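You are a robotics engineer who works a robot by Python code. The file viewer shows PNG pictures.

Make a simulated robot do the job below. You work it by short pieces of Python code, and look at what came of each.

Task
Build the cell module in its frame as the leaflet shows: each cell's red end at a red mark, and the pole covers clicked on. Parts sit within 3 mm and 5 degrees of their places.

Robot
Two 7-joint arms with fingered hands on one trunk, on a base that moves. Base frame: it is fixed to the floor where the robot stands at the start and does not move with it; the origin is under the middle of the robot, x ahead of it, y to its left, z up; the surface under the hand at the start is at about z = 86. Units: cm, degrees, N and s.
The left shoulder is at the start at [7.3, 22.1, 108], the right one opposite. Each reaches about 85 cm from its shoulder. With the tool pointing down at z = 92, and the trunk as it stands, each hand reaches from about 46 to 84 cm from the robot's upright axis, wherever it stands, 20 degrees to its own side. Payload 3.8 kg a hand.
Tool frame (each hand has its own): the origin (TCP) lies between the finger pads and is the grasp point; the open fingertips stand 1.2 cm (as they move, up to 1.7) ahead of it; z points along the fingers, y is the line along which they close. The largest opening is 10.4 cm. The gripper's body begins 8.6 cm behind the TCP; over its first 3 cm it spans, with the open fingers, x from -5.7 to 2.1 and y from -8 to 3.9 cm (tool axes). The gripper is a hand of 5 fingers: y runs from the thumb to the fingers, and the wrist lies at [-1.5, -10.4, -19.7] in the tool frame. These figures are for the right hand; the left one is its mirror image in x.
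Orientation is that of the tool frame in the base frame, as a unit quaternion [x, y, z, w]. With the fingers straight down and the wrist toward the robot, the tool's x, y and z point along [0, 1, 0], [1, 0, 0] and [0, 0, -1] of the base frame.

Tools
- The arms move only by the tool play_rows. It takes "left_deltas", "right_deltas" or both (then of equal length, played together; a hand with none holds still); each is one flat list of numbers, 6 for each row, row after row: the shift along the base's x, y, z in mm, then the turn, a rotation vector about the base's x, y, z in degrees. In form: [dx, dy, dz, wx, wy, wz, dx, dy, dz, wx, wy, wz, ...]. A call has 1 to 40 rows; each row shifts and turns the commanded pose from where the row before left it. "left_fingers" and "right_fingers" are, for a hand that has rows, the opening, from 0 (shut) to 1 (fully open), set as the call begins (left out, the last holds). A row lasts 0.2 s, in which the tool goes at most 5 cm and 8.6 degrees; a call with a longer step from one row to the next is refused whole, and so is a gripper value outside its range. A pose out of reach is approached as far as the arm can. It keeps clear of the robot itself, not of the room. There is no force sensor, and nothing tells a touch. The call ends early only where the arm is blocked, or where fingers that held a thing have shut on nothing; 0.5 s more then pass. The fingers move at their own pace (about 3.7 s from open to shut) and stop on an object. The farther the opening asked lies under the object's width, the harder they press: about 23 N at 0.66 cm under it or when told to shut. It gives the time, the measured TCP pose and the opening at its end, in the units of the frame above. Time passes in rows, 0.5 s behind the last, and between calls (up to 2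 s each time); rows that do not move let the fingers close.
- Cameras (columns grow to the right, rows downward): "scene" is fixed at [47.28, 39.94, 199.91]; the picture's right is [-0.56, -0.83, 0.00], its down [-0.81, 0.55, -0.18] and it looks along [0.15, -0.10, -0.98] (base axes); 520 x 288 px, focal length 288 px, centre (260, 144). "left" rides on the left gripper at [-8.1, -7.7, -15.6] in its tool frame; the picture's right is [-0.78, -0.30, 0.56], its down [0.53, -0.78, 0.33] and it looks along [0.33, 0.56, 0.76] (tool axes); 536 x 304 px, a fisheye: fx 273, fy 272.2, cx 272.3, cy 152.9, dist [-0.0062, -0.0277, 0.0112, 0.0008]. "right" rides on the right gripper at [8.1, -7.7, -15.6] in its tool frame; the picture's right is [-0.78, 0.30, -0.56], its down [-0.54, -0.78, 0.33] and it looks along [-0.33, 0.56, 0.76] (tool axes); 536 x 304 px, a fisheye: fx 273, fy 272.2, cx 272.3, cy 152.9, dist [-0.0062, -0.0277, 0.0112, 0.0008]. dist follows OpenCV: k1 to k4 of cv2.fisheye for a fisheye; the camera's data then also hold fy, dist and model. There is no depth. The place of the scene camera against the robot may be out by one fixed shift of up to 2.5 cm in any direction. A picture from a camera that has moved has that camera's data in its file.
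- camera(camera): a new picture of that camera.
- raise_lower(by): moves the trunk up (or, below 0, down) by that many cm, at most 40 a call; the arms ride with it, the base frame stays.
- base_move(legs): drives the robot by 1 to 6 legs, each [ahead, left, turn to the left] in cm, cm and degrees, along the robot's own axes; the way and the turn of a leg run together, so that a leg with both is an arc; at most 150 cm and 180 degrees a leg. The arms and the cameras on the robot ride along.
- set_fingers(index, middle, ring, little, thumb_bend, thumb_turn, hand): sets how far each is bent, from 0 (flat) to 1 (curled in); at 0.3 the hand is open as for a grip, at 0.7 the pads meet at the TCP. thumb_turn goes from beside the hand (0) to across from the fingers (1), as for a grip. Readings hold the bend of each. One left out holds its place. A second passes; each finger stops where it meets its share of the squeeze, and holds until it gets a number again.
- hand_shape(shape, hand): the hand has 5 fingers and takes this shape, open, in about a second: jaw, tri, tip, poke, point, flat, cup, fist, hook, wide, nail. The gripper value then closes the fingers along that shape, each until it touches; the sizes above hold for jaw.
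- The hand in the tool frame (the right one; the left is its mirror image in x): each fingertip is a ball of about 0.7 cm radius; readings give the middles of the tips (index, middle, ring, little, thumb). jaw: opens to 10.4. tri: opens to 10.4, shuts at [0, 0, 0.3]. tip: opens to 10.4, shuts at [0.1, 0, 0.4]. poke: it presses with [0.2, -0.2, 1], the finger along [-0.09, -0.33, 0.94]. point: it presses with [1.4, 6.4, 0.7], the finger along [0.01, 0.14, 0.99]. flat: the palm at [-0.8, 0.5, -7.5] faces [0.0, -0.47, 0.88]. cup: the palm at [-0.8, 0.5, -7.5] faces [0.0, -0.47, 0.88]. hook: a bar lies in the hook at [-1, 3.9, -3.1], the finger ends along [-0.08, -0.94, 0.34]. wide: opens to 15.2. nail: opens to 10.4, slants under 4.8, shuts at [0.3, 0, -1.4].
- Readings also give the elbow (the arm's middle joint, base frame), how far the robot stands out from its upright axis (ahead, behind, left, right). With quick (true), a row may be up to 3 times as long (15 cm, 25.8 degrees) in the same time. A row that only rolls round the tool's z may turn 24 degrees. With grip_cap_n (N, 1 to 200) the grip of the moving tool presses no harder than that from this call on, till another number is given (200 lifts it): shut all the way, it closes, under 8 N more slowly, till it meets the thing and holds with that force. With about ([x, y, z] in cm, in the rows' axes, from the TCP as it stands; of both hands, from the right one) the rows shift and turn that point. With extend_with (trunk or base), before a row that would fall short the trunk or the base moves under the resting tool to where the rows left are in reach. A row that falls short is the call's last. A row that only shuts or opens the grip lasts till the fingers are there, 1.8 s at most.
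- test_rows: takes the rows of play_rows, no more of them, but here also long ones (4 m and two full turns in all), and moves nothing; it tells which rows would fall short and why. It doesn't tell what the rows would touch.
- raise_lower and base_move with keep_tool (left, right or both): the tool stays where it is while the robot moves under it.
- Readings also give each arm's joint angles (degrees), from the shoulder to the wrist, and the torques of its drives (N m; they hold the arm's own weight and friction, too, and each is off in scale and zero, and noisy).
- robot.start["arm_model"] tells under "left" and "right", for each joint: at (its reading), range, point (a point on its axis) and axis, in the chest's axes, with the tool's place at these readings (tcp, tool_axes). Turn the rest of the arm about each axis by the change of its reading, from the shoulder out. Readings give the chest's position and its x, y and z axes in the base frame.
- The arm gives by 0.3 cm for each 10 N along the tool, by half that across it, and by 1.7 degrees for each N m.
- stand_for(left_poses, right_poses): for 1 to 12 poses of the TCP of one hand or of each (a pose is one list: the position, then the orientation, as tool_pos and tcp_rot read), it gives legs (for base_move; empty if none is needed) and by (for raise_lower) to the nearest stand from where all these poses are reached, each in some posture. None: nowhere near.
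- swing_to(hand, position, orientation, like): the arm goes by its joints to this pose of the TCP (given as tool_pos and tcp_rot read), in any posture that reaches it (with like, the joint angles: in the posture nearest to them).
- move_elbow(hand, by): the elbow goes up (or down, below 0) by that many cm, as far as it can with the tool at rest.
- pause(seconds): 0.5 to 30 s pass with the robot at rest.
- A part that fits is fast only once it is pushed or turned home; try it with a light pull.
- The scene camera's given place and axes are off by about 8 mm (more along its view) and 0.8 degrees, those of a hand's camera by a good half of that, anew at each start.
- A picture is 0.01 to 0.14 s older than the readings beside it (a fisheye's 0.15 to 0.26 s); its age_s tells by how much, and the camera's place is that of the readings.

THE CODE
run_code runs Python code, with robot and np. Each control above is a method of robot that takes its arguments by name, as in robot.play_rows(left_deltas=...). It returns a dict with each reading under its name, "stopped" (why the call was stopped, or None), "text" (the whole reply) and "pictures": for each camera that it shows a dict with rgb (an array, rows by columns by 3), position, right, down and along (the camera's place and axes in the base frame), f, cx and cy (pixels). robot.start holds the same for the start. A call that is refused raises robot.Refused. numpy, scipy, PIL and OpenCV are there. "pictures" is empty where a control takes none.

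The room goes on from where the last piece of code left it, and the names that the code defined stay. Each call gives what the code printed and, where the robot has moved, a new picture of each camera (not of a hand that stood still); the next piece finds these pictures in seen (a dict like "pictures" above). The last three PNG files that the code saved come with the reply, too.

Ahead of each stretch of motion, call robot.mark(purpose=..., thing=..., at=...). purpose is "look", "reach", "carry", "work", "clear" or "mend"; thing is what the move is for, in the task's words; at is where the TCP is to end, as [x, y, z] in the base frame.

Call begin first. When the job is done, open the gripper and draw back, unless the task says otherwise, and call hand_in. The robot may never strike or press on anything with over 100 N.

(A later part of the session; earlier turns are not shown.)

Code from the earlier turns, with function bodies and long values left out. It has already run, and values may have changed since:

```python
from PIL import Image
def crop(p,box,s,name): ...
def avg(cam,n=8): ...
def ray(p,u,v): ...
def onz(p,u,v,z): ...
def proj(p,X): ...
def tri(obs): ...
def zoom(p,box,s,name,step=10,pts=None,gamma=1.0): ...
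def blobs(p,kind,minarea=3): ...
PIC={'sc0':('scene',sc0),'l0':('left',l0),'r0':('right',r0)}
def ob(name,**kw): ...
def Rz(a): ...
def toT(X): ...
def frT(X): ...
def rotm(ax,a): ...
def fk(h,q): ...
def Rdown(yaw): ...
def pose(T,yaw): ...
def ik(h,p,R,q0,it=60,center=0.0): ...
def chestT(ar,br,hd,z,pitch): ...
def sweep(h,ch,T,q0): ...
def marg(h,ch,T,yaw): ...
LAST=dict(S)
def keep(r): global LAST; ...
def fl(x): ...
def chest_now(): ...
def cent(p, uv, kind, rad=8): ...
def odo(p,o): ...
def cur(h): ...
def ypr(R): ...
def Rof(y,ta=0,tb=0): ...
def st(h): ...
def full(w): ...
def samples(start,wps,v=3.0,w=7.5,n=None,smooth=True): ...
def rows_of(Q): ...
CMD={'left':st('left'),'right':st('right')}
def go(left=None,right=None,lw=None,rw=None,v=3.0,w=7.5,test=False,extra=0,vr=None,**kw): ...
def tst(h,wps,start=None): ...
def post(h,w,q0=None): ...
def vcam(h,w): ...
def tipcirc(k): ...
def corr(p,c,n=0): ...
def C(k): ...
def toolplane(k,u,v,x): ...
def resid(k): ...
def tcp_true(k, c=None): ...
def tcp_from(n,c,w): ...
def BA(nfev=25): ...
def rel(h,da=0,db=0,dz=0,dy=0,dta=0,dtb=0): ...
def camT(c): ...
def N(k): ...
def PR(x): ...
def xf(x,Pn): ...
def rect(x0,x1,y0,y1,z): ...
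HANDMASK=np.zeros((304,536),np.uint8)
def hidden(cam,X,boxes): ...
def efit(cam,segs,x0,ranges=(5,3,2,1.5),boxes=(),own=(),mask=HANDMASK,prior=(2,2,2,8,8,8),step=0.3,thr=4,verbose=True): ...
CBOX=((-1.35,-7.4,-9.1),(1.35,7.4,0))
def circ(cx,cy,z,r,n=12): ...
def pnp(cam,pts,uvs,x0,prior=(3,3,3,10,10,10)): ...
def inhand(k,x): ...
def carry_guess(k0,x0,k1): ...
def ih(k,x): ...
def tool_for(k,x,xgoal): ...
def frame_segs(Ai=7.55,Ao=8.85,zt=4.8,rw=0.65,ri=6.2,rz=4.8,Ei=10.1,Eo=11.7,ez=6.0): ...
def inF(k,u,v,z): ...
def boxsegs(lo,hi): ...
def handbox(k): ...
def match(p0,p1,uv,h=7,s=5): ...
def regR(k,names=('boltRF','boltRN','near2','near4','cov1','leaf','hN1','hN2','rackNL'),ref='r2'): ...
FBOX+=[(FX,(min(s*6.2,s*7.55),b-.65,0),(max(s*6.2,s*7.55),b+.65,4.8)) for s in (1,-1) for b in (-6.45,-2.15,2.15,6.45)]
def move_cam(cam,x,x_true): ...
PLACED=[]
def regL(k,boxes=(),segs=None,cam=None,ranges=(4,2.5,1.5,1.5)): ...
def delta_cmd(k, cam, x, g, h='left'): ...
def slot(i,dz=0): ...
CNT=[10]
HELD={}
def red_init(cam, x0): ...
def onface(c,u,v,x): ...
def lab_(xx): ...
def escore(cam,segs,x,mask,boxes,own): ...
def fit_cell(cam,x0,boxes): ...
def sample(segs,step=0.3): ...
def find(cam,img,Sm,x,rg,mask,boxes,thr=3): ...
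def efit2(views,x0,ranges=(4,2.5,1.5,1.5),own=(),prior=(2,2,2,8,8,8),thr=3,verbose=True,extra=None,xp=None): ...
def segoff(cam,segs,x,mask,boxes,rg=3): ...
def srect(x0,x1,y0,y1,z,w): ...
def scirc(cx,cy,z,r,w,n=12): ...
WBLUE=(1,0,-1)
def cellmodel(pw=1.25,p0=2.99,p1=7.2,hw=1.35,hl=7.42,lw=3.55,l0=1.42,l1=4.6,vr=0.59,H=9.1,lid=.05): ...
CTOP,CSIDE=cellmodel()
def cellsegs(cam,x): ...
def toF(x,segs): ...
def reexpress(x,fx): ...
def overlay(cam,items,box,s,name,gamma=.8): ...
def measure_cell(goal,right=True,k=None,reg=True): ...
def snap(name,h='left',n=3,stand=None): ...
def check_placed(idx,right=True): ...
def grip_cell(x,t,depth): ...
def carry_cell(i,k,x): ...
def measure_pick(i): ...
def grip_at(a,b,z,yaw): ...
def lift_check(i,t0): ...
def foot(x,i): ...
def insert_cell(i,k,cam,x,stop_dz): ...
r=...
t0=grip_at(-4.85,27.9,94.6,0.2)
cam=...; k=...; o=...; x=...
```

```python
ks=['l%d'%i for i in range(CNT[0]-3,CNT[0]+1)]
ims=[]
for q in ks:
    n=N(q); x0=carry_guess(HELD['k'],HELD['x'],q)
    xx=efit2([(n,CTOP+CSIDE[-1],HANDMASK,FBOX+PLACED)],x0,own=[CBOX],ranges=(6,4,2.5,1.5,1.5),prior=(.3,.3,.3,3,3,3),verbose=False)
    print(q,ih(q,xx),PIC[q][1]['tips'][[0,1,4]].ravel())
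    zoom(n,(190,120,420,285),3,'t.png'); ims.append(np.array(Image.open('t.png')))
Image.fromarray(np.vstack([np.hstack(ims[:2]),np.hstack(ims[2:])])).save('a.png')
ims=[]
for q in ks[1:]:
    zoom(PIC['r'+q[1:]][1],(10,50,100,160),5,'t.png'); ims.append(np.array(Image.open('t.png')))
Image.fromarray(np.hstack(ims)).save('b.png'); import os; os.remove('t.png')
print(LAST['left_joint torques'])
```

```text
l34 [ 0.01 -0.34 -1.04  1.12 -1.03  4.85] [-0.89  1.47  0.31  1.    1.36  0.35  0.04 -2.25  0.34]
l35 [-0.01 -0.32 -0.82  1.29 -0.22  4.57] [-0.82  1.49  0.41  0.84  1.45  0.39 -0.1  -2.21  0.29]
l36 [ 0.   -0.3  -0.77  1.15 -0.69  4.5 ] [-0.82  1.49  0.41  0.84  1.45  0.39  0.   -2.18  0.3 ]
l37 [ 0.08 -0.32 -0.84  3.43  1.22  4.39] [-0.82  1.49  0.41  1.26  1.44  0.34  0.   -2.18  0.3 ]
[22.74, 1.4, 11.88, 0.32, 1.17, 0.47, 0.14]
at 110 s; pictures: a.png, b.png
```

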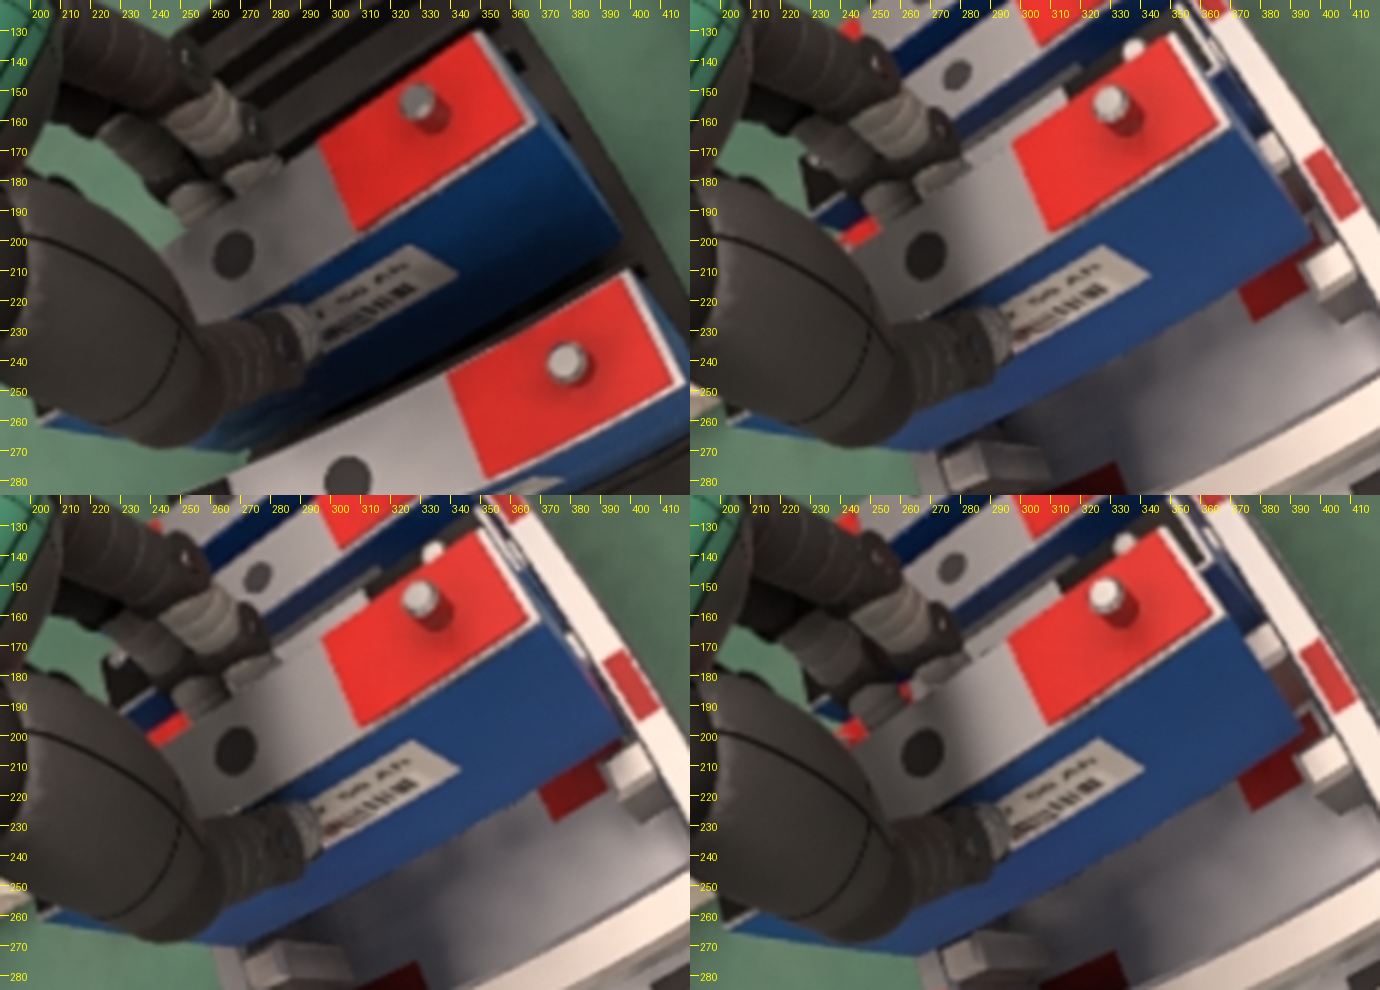

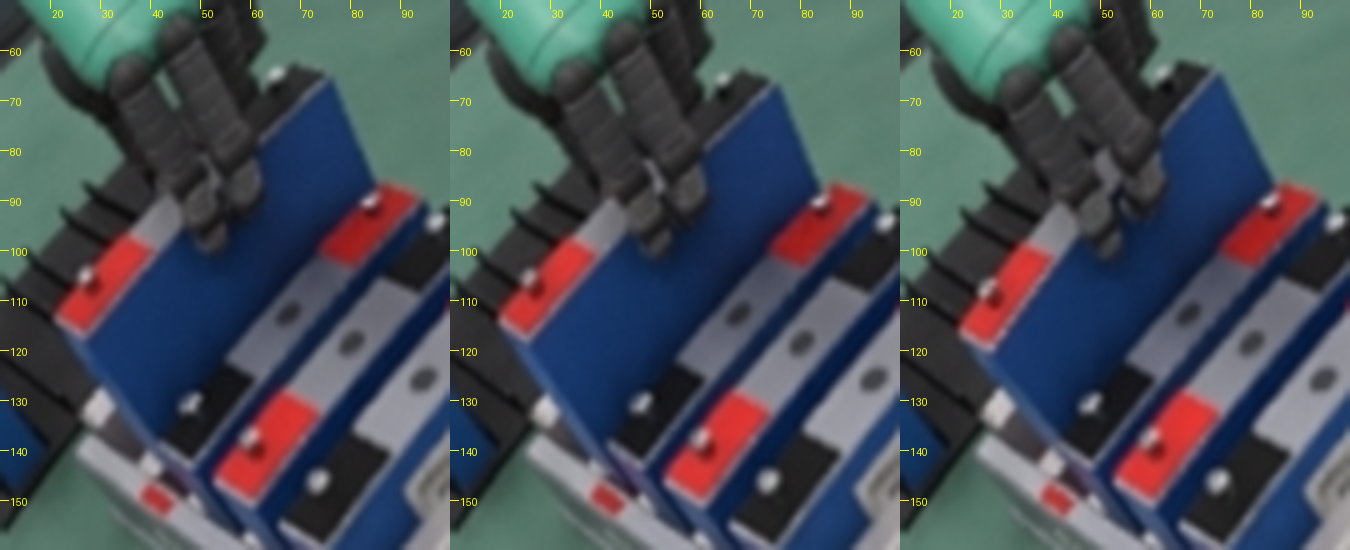

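```python
def cellsegs(cam,x):
    o=PR(x).T@(cam['position']-x[:3]); sg=-1 if o[0]<0 else 1; s=CTOP+CSIDE[sg]
    for e in (-1,1):
        if abs(o[1]*e-7.4)<5: continue
        sx=-sg if o[1]*e>7.4 else sg
        s=s+[((sx*1.35,e*7.42,-.3),(sx*1.35,e*7.42,-9.1),(0,e,0),WBLUE)]
    return s
k,cam,x=measure_cell(slot(2),True,k)
k,cam,x=insert_cell(2,k,cam,x,1.15); print(LAST['left_fingertips'])
```

```text
fit [  0.08   4.09 100.63 -86.75  -0.01  -3.7 ] n [131] med px 0.17 inl 0.92
in hand [ 0.08 -0.33 -0.85  3.44  1.22  4.37] tips mid -0.36
fit [ 0.06 -0.26 86.34  0.1   0.09 -0.01] n [112] med px 0.1 inl 0.93
left only: off [ 0.02  0.07  5.18  3.16 -0.1  -3.69] bottom [0.61 0.06 5.2 ]
regR 9 [-0.02  0.01  0.11 -0.03  0.04  0.01]
fit [ -0.3    4.06 100.4  -86.77  -0.12  -3.6 ] n [131, 98] med px 0.2 inl 0.89
both: off [ 0.03  0.08  5.19  3.12 -0.12 -3.6 ] bottom [0.6  0.06 5.21]
left rows 7 at [ -0.31   3.89  99.77 -93.16  -4.04   1.19] err [ 0.07  0.12  0.    0.17 -0.03 -0.13] w 1.85 q [93.3, 41.1, -100.3, 70.0, 134.4, -67.2, -76.6]
fit [ -0.23   4.21 100.54 -91.5    0.23  -1.59] n [123] med px 0.18 inl 0.92
in hand [ 0.15 -0.35 -0.84  1.62  2.55  4.33] tips mid -0.39
fit [-0.41 -0.06 86.34 -0.06  0.19  0.21] n [100] med px 0.18 inl 0.99
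left only: off [ 0.13  0.02  5.09 -1.43  0.05 -1.8 ] bottom [0.41 0.02 5.09]
regR 8 [-0.02  0.01  0.11 -0.02  0.04 -0.02]
fit [ -0.21   4.04 100.37 -91.46  -0.08  -1.34] n [123, 94] med px 0.21 inl 0.89
both: off [ 0.12  0.06  5.16 -1.57 -0.08 -1.34] bottom [0.33 0.05 5.16]
left rows 4 at [ -0.34   3.83  99.72 -92.01  -3.86   2.44] err [ 0.16  0.13  0.06 -0.3   0.15 -0.11] w 1.85 q [93.3, 40.7, -100.5, 69.4, 134.5, -67.5, -74.9]
fit [ -0.11   4.04 100.55 -90.46   0.3    0.45] n [122] med px 0.18 inl 0.93
in hand [ 0.15 -0.38 -0.92  1.4   1.92  4.17] tips mid -0.39
fit [-0.27 -0.2  86.28  0.48  0.16  0.39] n [99] med px 0.11 inl 1.0
left only: off [ 0.1  -0.02  5.16 -0.94  0.14  0.05] bottom [0.09 0.01 5.16]
regR 8 [-0.01  0.03  0.1  -0.    0.04 -0.  ]
fit [ -0.23   3.96 100.34 -90.91   0.16   0.27] n [122, 92] med px 0.2 inl 0.91
both: off [ 0.1  -0.03  5.14 -1.02  0.16  0.27] bottom [ 0.05 -0.    5.14]
left rows 4 at [ -0.38   3.73  98.56 -90.97  -4.09   2.27] err [ 0.22  0.    0.13 -0.27  0.11  0.06] w 1.85 q [93.3, 41.2, -102.7, 70.4, 135.7, -64.9, -75.6]
23.92 [23.62, 1.69, 11.71, 0.32, 1.28, 0.29, 0.13]
left rows 6 at [ -0.4    3.78  95.81 -90.97  -4.31   2.13] err [ 0.19  0.06  0.13 -0.27 -0.1  -0.09] w 1.85 q [90.0, 40.4, -102.0, 68.9, 135.0, -63.4, -77.6]
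[21.67, 1.88, 10.8, 1.14, 1.17, 0.2, 0.11] [0.65, 0.66, 1.0, 1.0, 0.58, 1.0]
fit [ -0.24   4.31  96.84 -89.58  -0.42  -0.02] n [117] med px 0.15 inl 0.91
in hand [ 0.14 -0.45 -1.03  1.36  2.05  3.76] tips mid -0.43
fit [-0.14 -0.13 86.18  0.04  0.16  0.19] n [76] med px 0.11 inl 1.0
left only: off [-0.14  0.17  1.56  0.38 -0.58 -0.21] bottom [-0.11  0.08  1.56]
regR 8 [-0.01  0.01  0.09 -0.03  0.05 -0.01]
fit [ -0.46   4.06  96.57 -89.45  -0.33  -0.37] n [117, 71] med px 0.19 inl 0.83
both: off [-0.13  0.07  1.36  0.43 -0.33 -0.37] bottom [-0.07  0.02  1.36]
[[-0.77, 1.43, 0.42], [1.19, 1.28, 0.35], [2.48, -0.56, -6.53], [3.78, -0.51, -7.08], [0.23, -2.22, 0.25]]
at 115 s; pictures: scene, left, b.png, a.png
```

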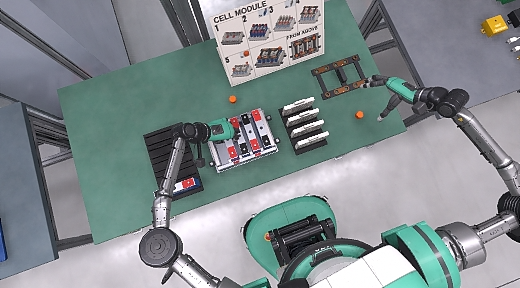

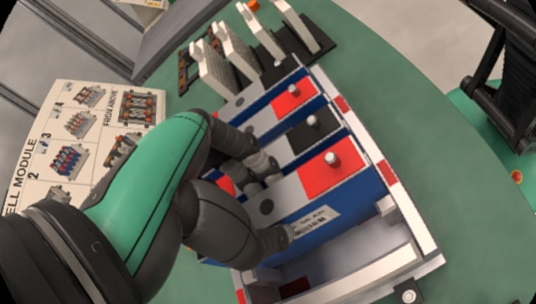

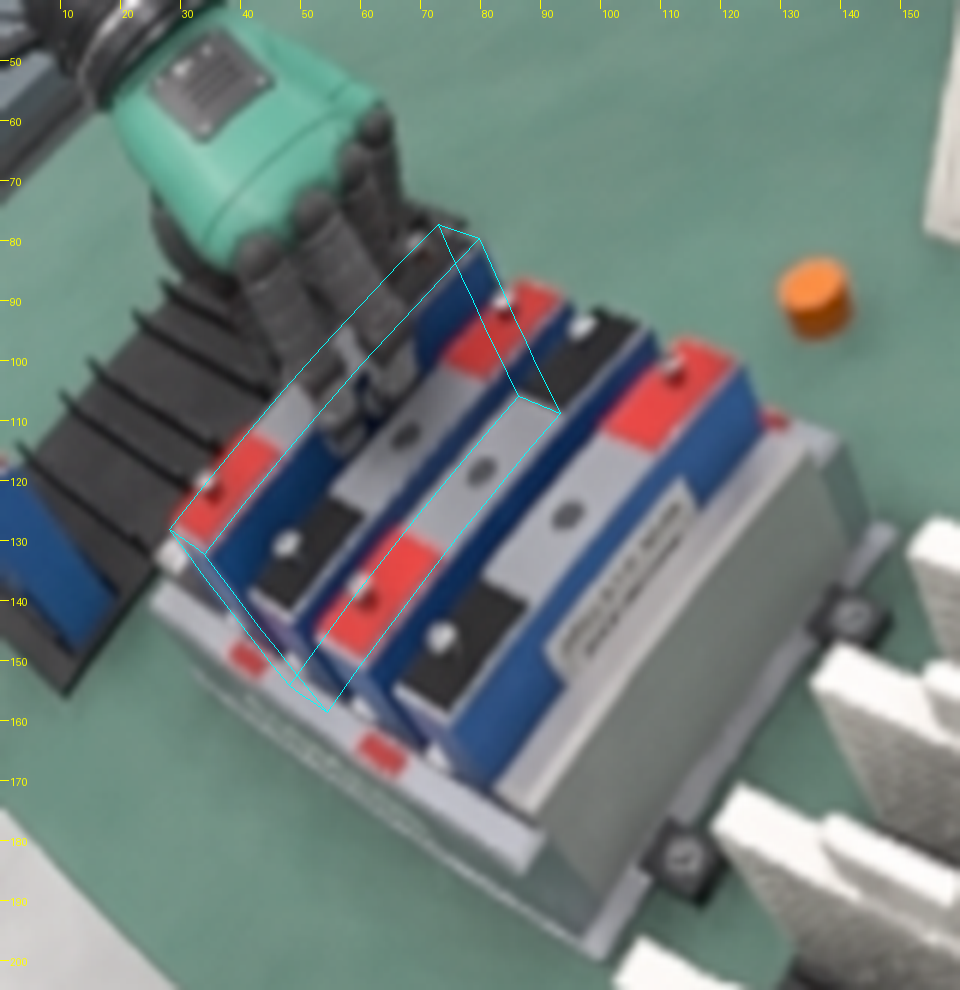

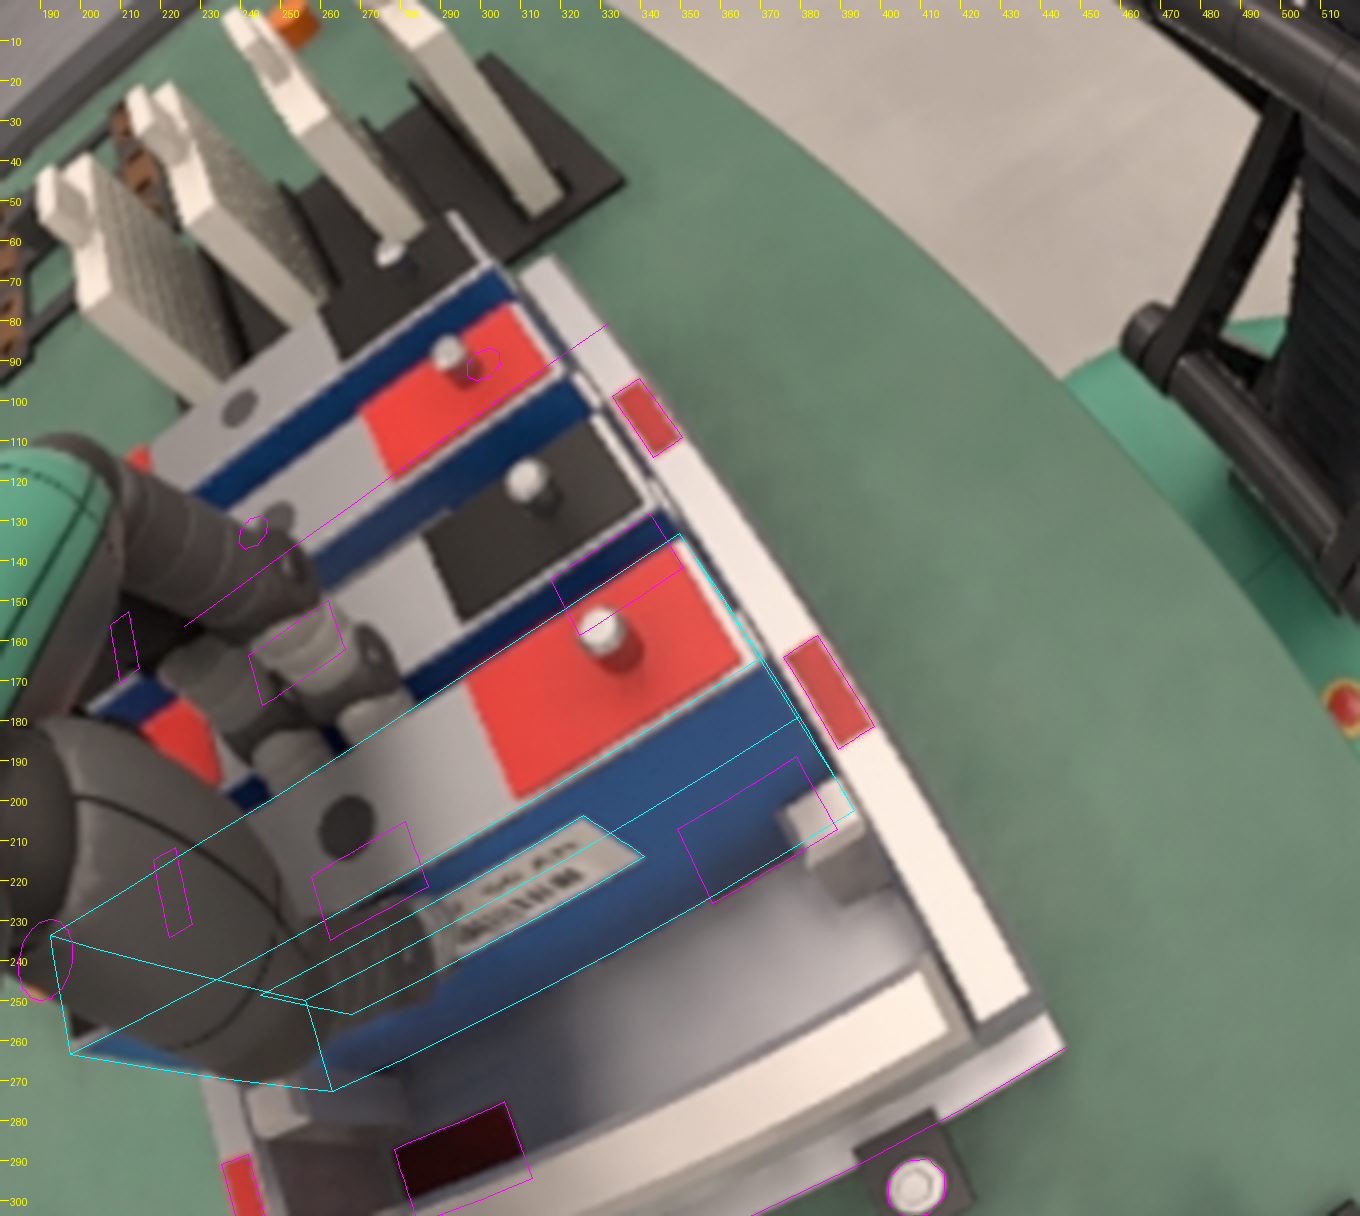

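```python
robot.mark(purpose='clear',thing='cell',at=fl(frT(rel('left',dz=3.6)[:3])))
r=keep(robot.set_fingers(hand='left',thumb_bend=0.52,index=0.63,middle=0.64)); print(r['left_fingertips'],r['left_joint torques'],st('left'))
o=check_placed([5,4,3,2])
if abs(o[2][2]-slot(2)[2])<0.3:
    PLACED.append((slot(2),)+CBOX)
    r=go(left=[rel('left',dz=1.5)],v=1.0)
    robot.mark(purpose='reach',thing='cell',at=fl(frT([-10.45,27.73,94.7])))
    wp=[rel('left',dz=2.0),[-10.45,25,99,-6,0,-2],[-10.45,27.9,97.3,0,0,-2]]
    t=go(left=wp,v=[2,3.2,1.5],test=True).split('\n')[0]; print(t)
    if t.startswith('every'):
        r=go(left=wp,v=[2,3.2,1.5],lw=3.7,extra=2); k,x,t=measure_pick(1)
        print(go(left=[rel('left',dz=-2.5),rel('left',dz=8.7),[-1.5,11,105.6,90,2,0],[0,8.3,105.6,90,2,0],[0,8.3,95,90,2,0]],v=3,w=7,test=True).split('\n')[0])
```

```text
[[-0.83, 1.62, 0.33], [1.07, 1.16, 0.34], [2.48, -0.56, -6.53], [3.78, -0.51, -7.08], [0.75, -2.79, 0.23]] [17.47, 1.87, 6.89, -0.03, 0.14, -0.09, 0.05] [ -0.57   3.63  95.82 -90.97  -4.28   1.9 ]
fit [-0.2  -0.18 86.59  0.03  0.13  0.23] n [76] med px 0.1 inl 0.97
regR 8 [ 0.01  0.05  0.05 -0.04 -0.   -0.02]
5 off [ 0.03 -0.03 -0.02 -0.08  1.04 -0.76]
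4 off [ 0.01 -0.1   0.06 -0.56 -1.35  0.53]
3 off [-0.04 -0.08  0.02  0.24  1.03 -1.04]
2 off [-0.01  0.17  0.09  0.22 -1.82  0.79]
left rows 3 at [ -0.56   3.79  97.27 -90.97  -4.08   2.15] err [ 0.03  0.07  0.09 -0.27  0.13 -0.06] w 3.27 q [91.1, 40.9, -101.3, 69.6, 134.5, -64.5, -76.2]
every row is in reach
left rows 18 at [-10.32  27.99  97.22  -0.18   0.02  -2.04] err [ 0.13  0.09 -0.08 -0.18  0.02 -0.04] w 3.81 q [111.7, 96.1, -121.2, 120.0, 60.4, -45.7, 34.9]
fit [-0.41 -0.12 86.3   0.13  0.02  0.23] n [88] med px 0.16 inl 0.95
fit [-10.56  27.6   95.26   0.32  -0.    -0.  ] n [92] med px 0.11 inl 0.9
tcp true [-10.17  27.77  97.03  -0.2    0.03  -2.32] cell - tcp [-0.39 -0.17 -1.76]
every row is in reach
at 122 s; pictures: scene, left, b.png, a.png
```

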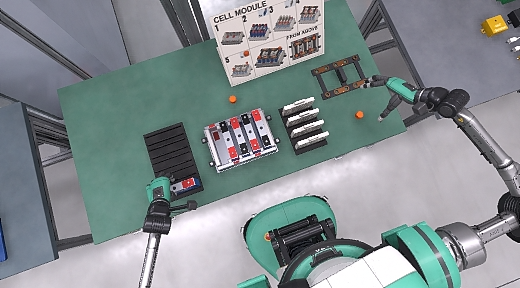

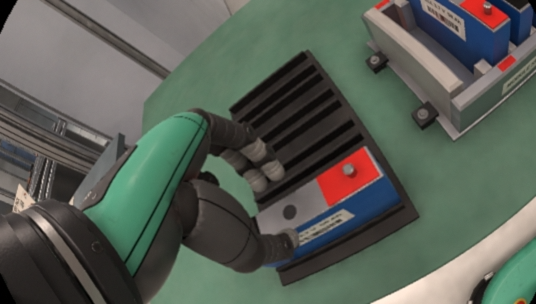

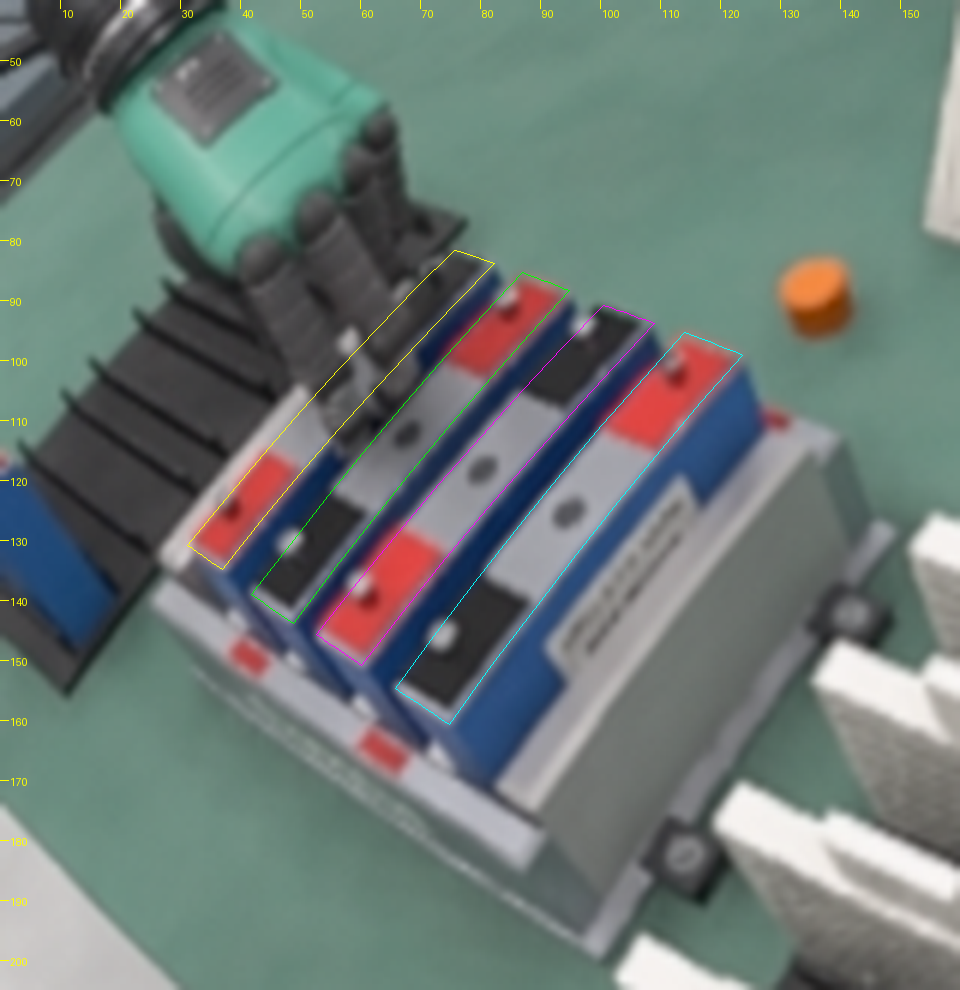

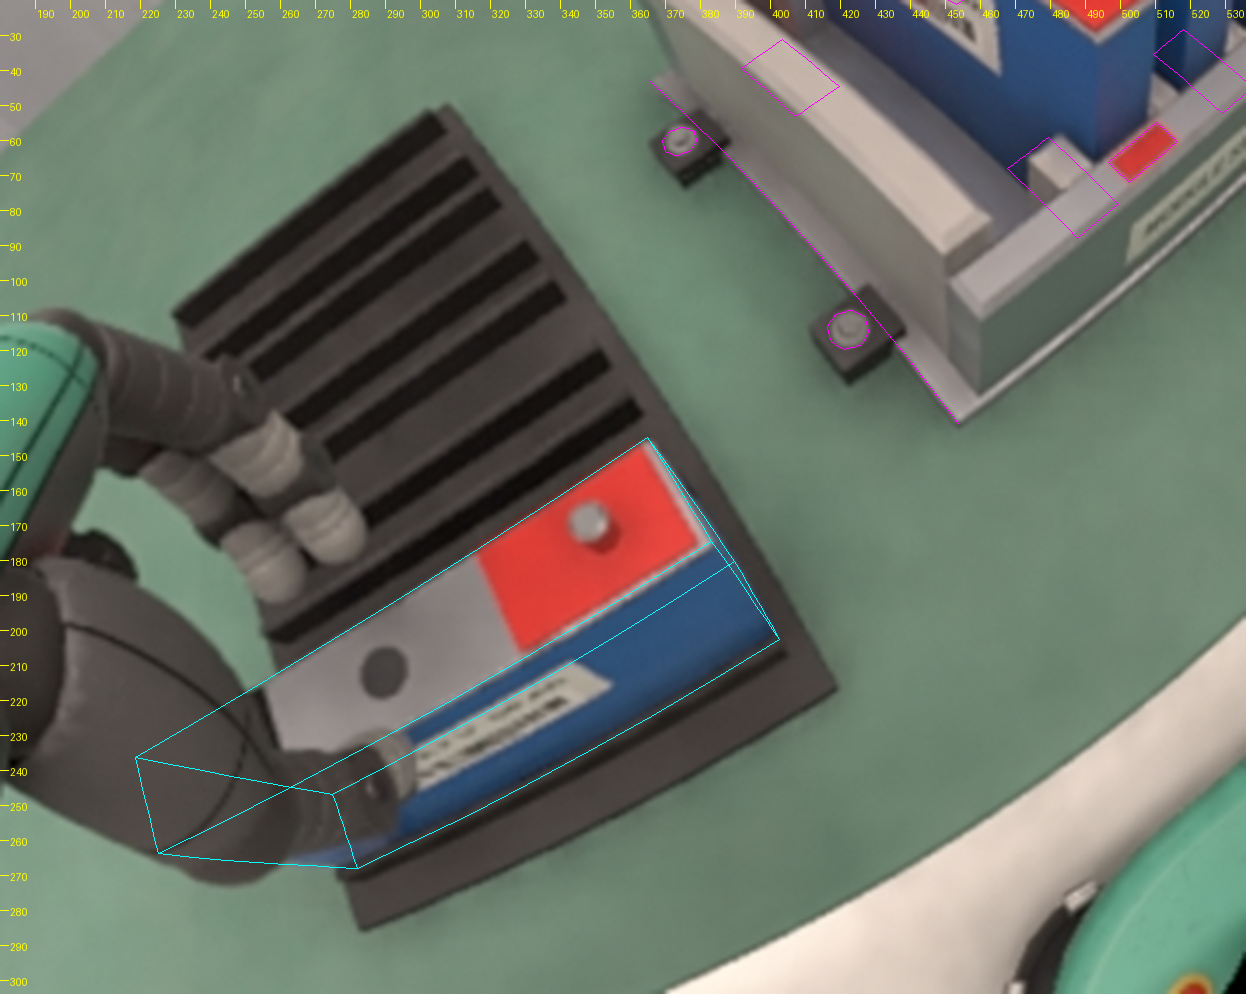

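```python
def carry_cell(i,k,x):
    g=tool_for(k,x,slot(i,6.9)+[-0.05,0.12,0,0,0,0])
    top=CMD['left'].copy(); top[2]=106; mid=g.copy(); mid[2]=105.6
    m1=top+(mid-top)*0.85; m1[3:]=mid[3:]
    wp=[top,m1,mid,g]; kw=dict(v=[2.2,2.6,2.0,1.4],w=6.5)
    t=go(left=wp,test=True,**kw).split('\n')[0]; print(t)
    if t.startswith('every'): go(left=wp,extra=2,**kw); return True
t0=grip_at(-10.62,27.75,94.5,0.4)
if t0:
    o=lift_check(1,t0)
    if o and carry_cell(1,*o):
        print(LAST['left_joint torques'],LAST['left_fingertips']); k,cam,x=measure_cell(slot(1))
```

```text
left rows 4 at [-10.43  27.73  94.39   0.33   0.1   -1.95] err [ 0.19 -0.02 -0.11 -0.07  0.1   0.05] w 3.81 q [108.6, 94.3, -123.6, 119.0, 55.2, -41.6, 40.0]
left rows 3 at [-10.41  27.58  94.35   0.24  -0.06  -1.97] err [ 0.21 -0.17 -0.15 -0.16 -0.06  0.03] w 1.89 q [108.6, 94.5, -123.5, 119.2, 55.1, -41.6, 39.9]
[[-0.81, 1.64, 0.38], [1.04, 1.62, 0.39], [2.5, -0.65, -6.3], [3.71, -0.68, -6.85], [0.0, -2.05, 0.31]] [8.66, -0.02, 8.75, 1.74, -0.28, 0.33, 0.09]
left rows 4 at [-10.58  27.67  96.51   0.24  -0.06  -1.97] err [ 0.04 -0.08 -0.19 -0.16 -0.06  0.03] w 1.88 q [109.6, 96.0, -120.4, 120.8, 58.4, -45.3, 37.3]
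[11.52, -1.36, 12.05, 2.63, -0.44, 1.37, 0.12] [[-0.81, 1.64, 0.38], [1.03, 1.58, 0.43], [2.57, -0.48, -6.58], [3.7, -0.58, -7.05], [-0.07, -2.15, 0.34]]
fit [-10.92  27.76  97.87   0.98  -0.63  -0.14] n [118] med px 0.16 inl 0.85
in hand [ 0.09 -0.31 -1.25  0.67 -0.57  1.81] tips mid -0.27
every row is in reach
left rows 26 at [ -0.14   8.77 100.96  89.4    1.8    0.34] err [ 0.17  0.02  0.09 -0.05 -0.01 -0.2 ] w 1.88 q [105.6, 22.8, -115.4, 78.1, 81.7, -103.2, 139.9]
[24.35, 2.13, 8.59, -1.54, -0.84, -1.25, 0.15] [[-0.78, 1.48, 0.42], [1.02, 1.54, 0.42], [2.57, -0.48, -6.58], [3.7, -0.58, -7.05], [0.16, -2.08, 0.26]]
fit [ -0.3    8.52 102.34  86.92   0.03  -0.28] n [100] med px 0.15 inl 0.85
in hand [ 0.19 -0.28 -1.26 -2.37 -0.92  1.79] tips mid -0.29
fit [-0.4  -0.29 86.53 -0.03 -0.07 -0.11] n [49] med px 0.09 inl 1.0
left only: off [ 0.12  0.19  6.72 -3.05  0.1  -0.17] bottom [0.14 0.21 6.72]
regR 8 [-0.02  0.01  0.09 -0.01  0.04 -0.01]
fit [ -0.23   8.53 101.86  87.34  -0.06   0.77] n [96, 126] med px 0.12 inl 0.92
both: off [ 0.1   0.25  6.65 -2.78 -0.06  0.77] bottom [-0.02  0.24  6.65]
at 132 s; pictures: scene, left, b.png, a.png
```

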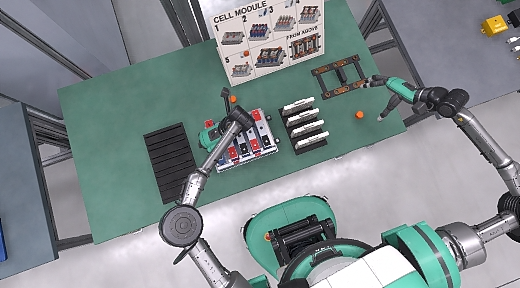

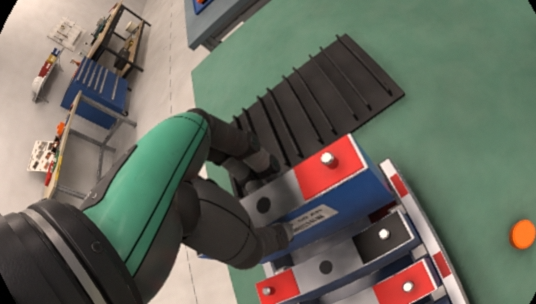

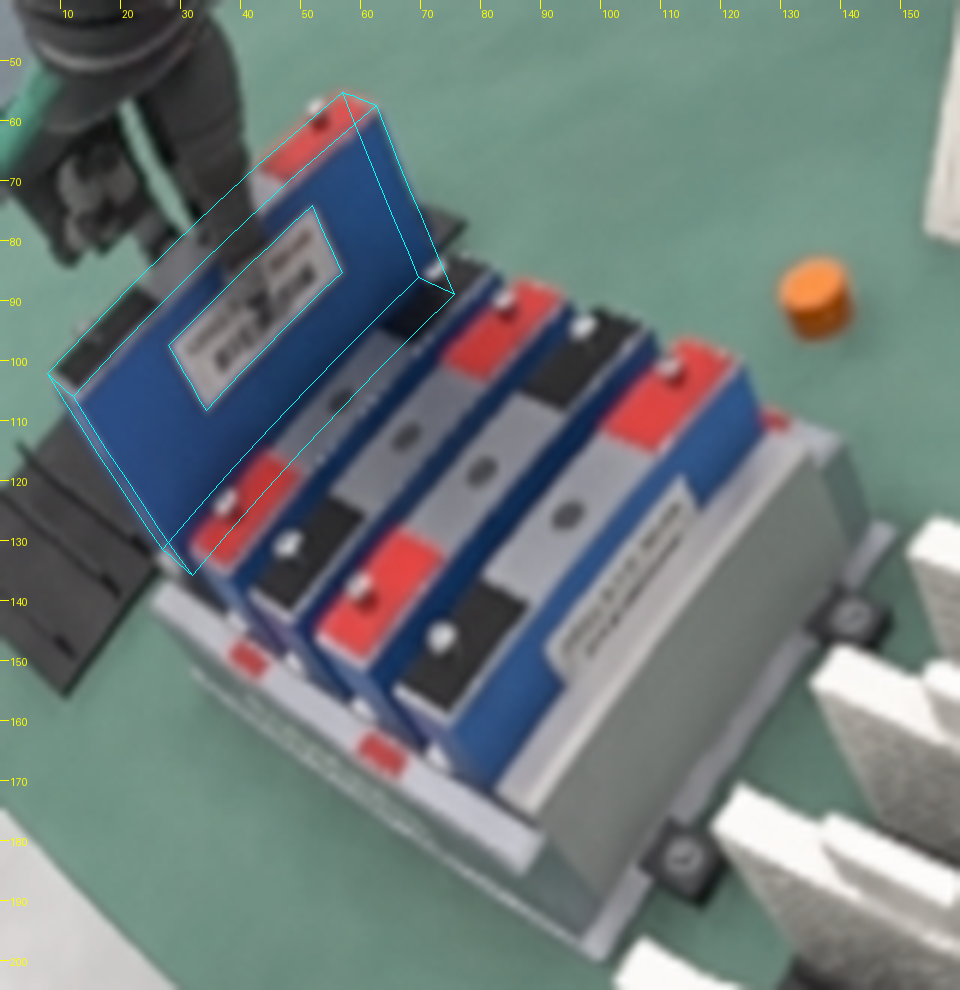

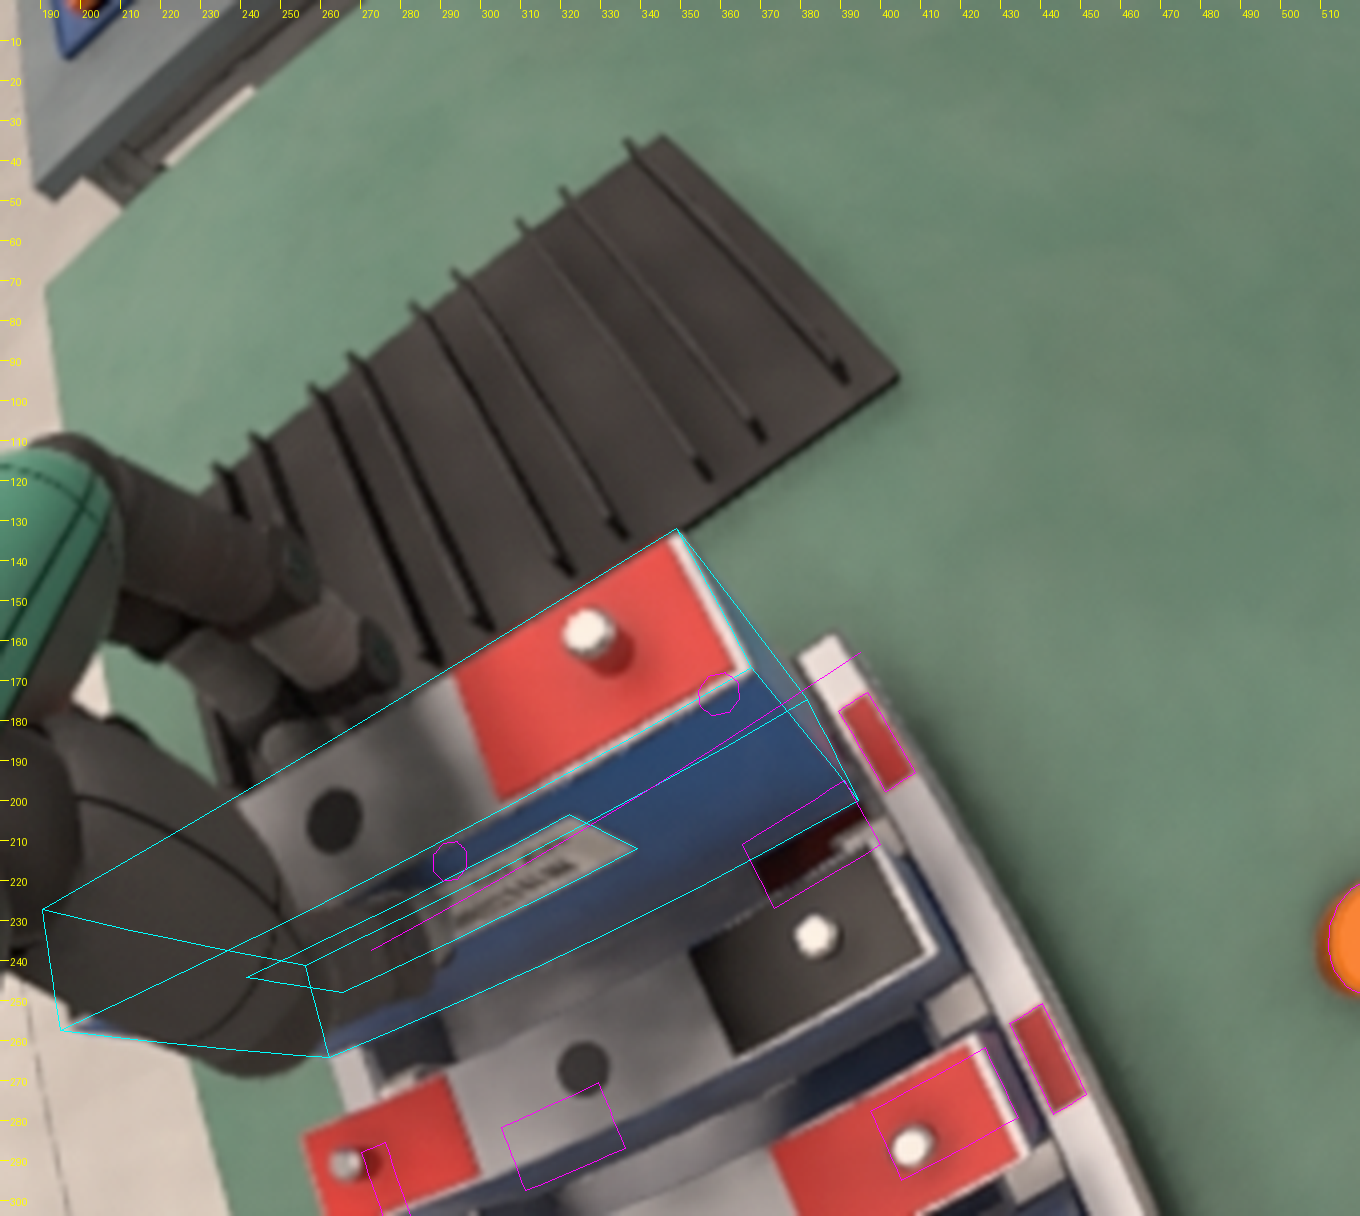

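```python
x[5]=0.4
k,cam,x=insert_cell(1,k,cam,x,0.9); print(LAST['left_fingertips'])
```

```text
left rows 5 at [ -0.16   8.43 100.56  91.93   1.81   0.27] err [ 0.25 -0.09 -0.01 -0.3  -0.05  0.03] w 1.88 q [104.8, 22.0, -115.0, 76.9, 82.5, -104.0, 142.3]
fit [ -0.25   8.22 101.67  89.78   0.03  -3.27] n [96] med px 0.15 inl 0.91
in hand [ 0.11 -0.22 -1.02 -2.28 -3.47  1.77] tips mid -0.28
fit [-0.24 -0.33 86.44  0.08 -0.11 -0.07] n [42] med px 0.1 inl 1.0
left only: off [ 0.02 -0.08  6.15 -0.3   0.15 -3.19] bottom [ 0.53 -0.06  6.16]
regR 8 [-0.03  0.01  0.09 -0.03  0.05 -0.01]
fit [ -0.36   8.15 101.54  91.03   0.04   0.28] n [100, 117] med px 0.2 inl 0.89
both: off [-0.03 -0.13  6.33  0.92  0.04  0.28] bottom [-0.07 -0.12  6.33]
left rows 3 at [ -0.24   8.57 100.47  91.48   1.7    0.25] err [ 0.13 -0.08 -0.02  0.16 -0.12  0.32] w 1.88 q [104.7, 22.2, -115.1, 77.2, 82.2, -103.7, 142.0]
fit [ -0.4    8.26 101.4   89.29  -0.02  -3.41] n [92] med px 0.19 inl 0.92
in hand [ 0.12 -0.22 -1.01 -2.28 -3.67  1.77] tips mid -0.28
fit [-0.36 -0.36 86.32  0.18 -0.11 -0.09] n [42] med px 0.1 inl 1.0
left only: off [ 0.01 -0.01  5.99 -0.89  0.09 -3.33] bottom [0.54 0.01 6.01]
regR 8 [-0.01 -0.01  0.1  -0.04  0.02  0.02]
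fit [ -0.37   8.22 101.43  90.35   0.01   0.22] n [94, 119] med px 0.19 inl 0.88
both: off [-0.03 -0.06  6.22  0.24  0.01  0.22] bottom [-0.07 -0.06  6.22]
left rows 6 at [-0.26  8.56 98.11 91.01  1.64 -0.12] err [ 0.08 -0.14 -0.06 -0.08 -0.18  0.18] w 1.88 q [103.2, 21.8, -116.8, 77.1, 81.4, -101.0, 143.0]
23.77 [24.42, 1.81, 8.64, -1.48, -0.82, -1.31, 0.12]
left rows 6 at [-0.28  8.67 95.13 91.01  1.64 -0.12] err [ 0.05 -0.04 -0.04 -0.08 -0.18  0.18] w 1.88 q [99.8, 21.0, -117.3, 75.5, 79.7, -98.8, 143.9]
[24.74, 1.59, 8.44, -1.21, -0.77, -1.19, 0.14] [0.64, 0.64, 1.0, 1.0, 0.59, 1.0]
fit [-0.46  8.33 96.36 91.23  0.34  0.73] n [77] med px 0.22 inl 0.92
in hand [ 0.18 -0.31 -1.16  0.15  0.85  1.2 ] tips mid -0.28
fit [-0.35 -0.27 86.22  0.11 -0.11 -0.16] n [41] med px 0.09 inl 1.0
left only: off [-0.06 -0.01  1.06  1.11  0.45  0.89] bottom [-0.21  0.06  1.06]
regR 8 [-0.01  0.02  0.11 -0.    0.04 -0.  ]
fit [-0.4   8.25 96.29 91.44  0.53  1.18] n [78, 39] med px 0.27 inl 0.85
both: off [-0.06 -0.03  1.08  1.33  0.53  1.18] bottom [-0.25  0.05  1.08]
[[-0.78, 1.48, 0.42], [1.02, 1.54, 0.42], [2.57, -0.48, -6.58], [3.7, -0.58, -7.05], [0.07, -2.07, 0.35]]
at 138 s; pictures: scene, left, b.png, a.png
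```

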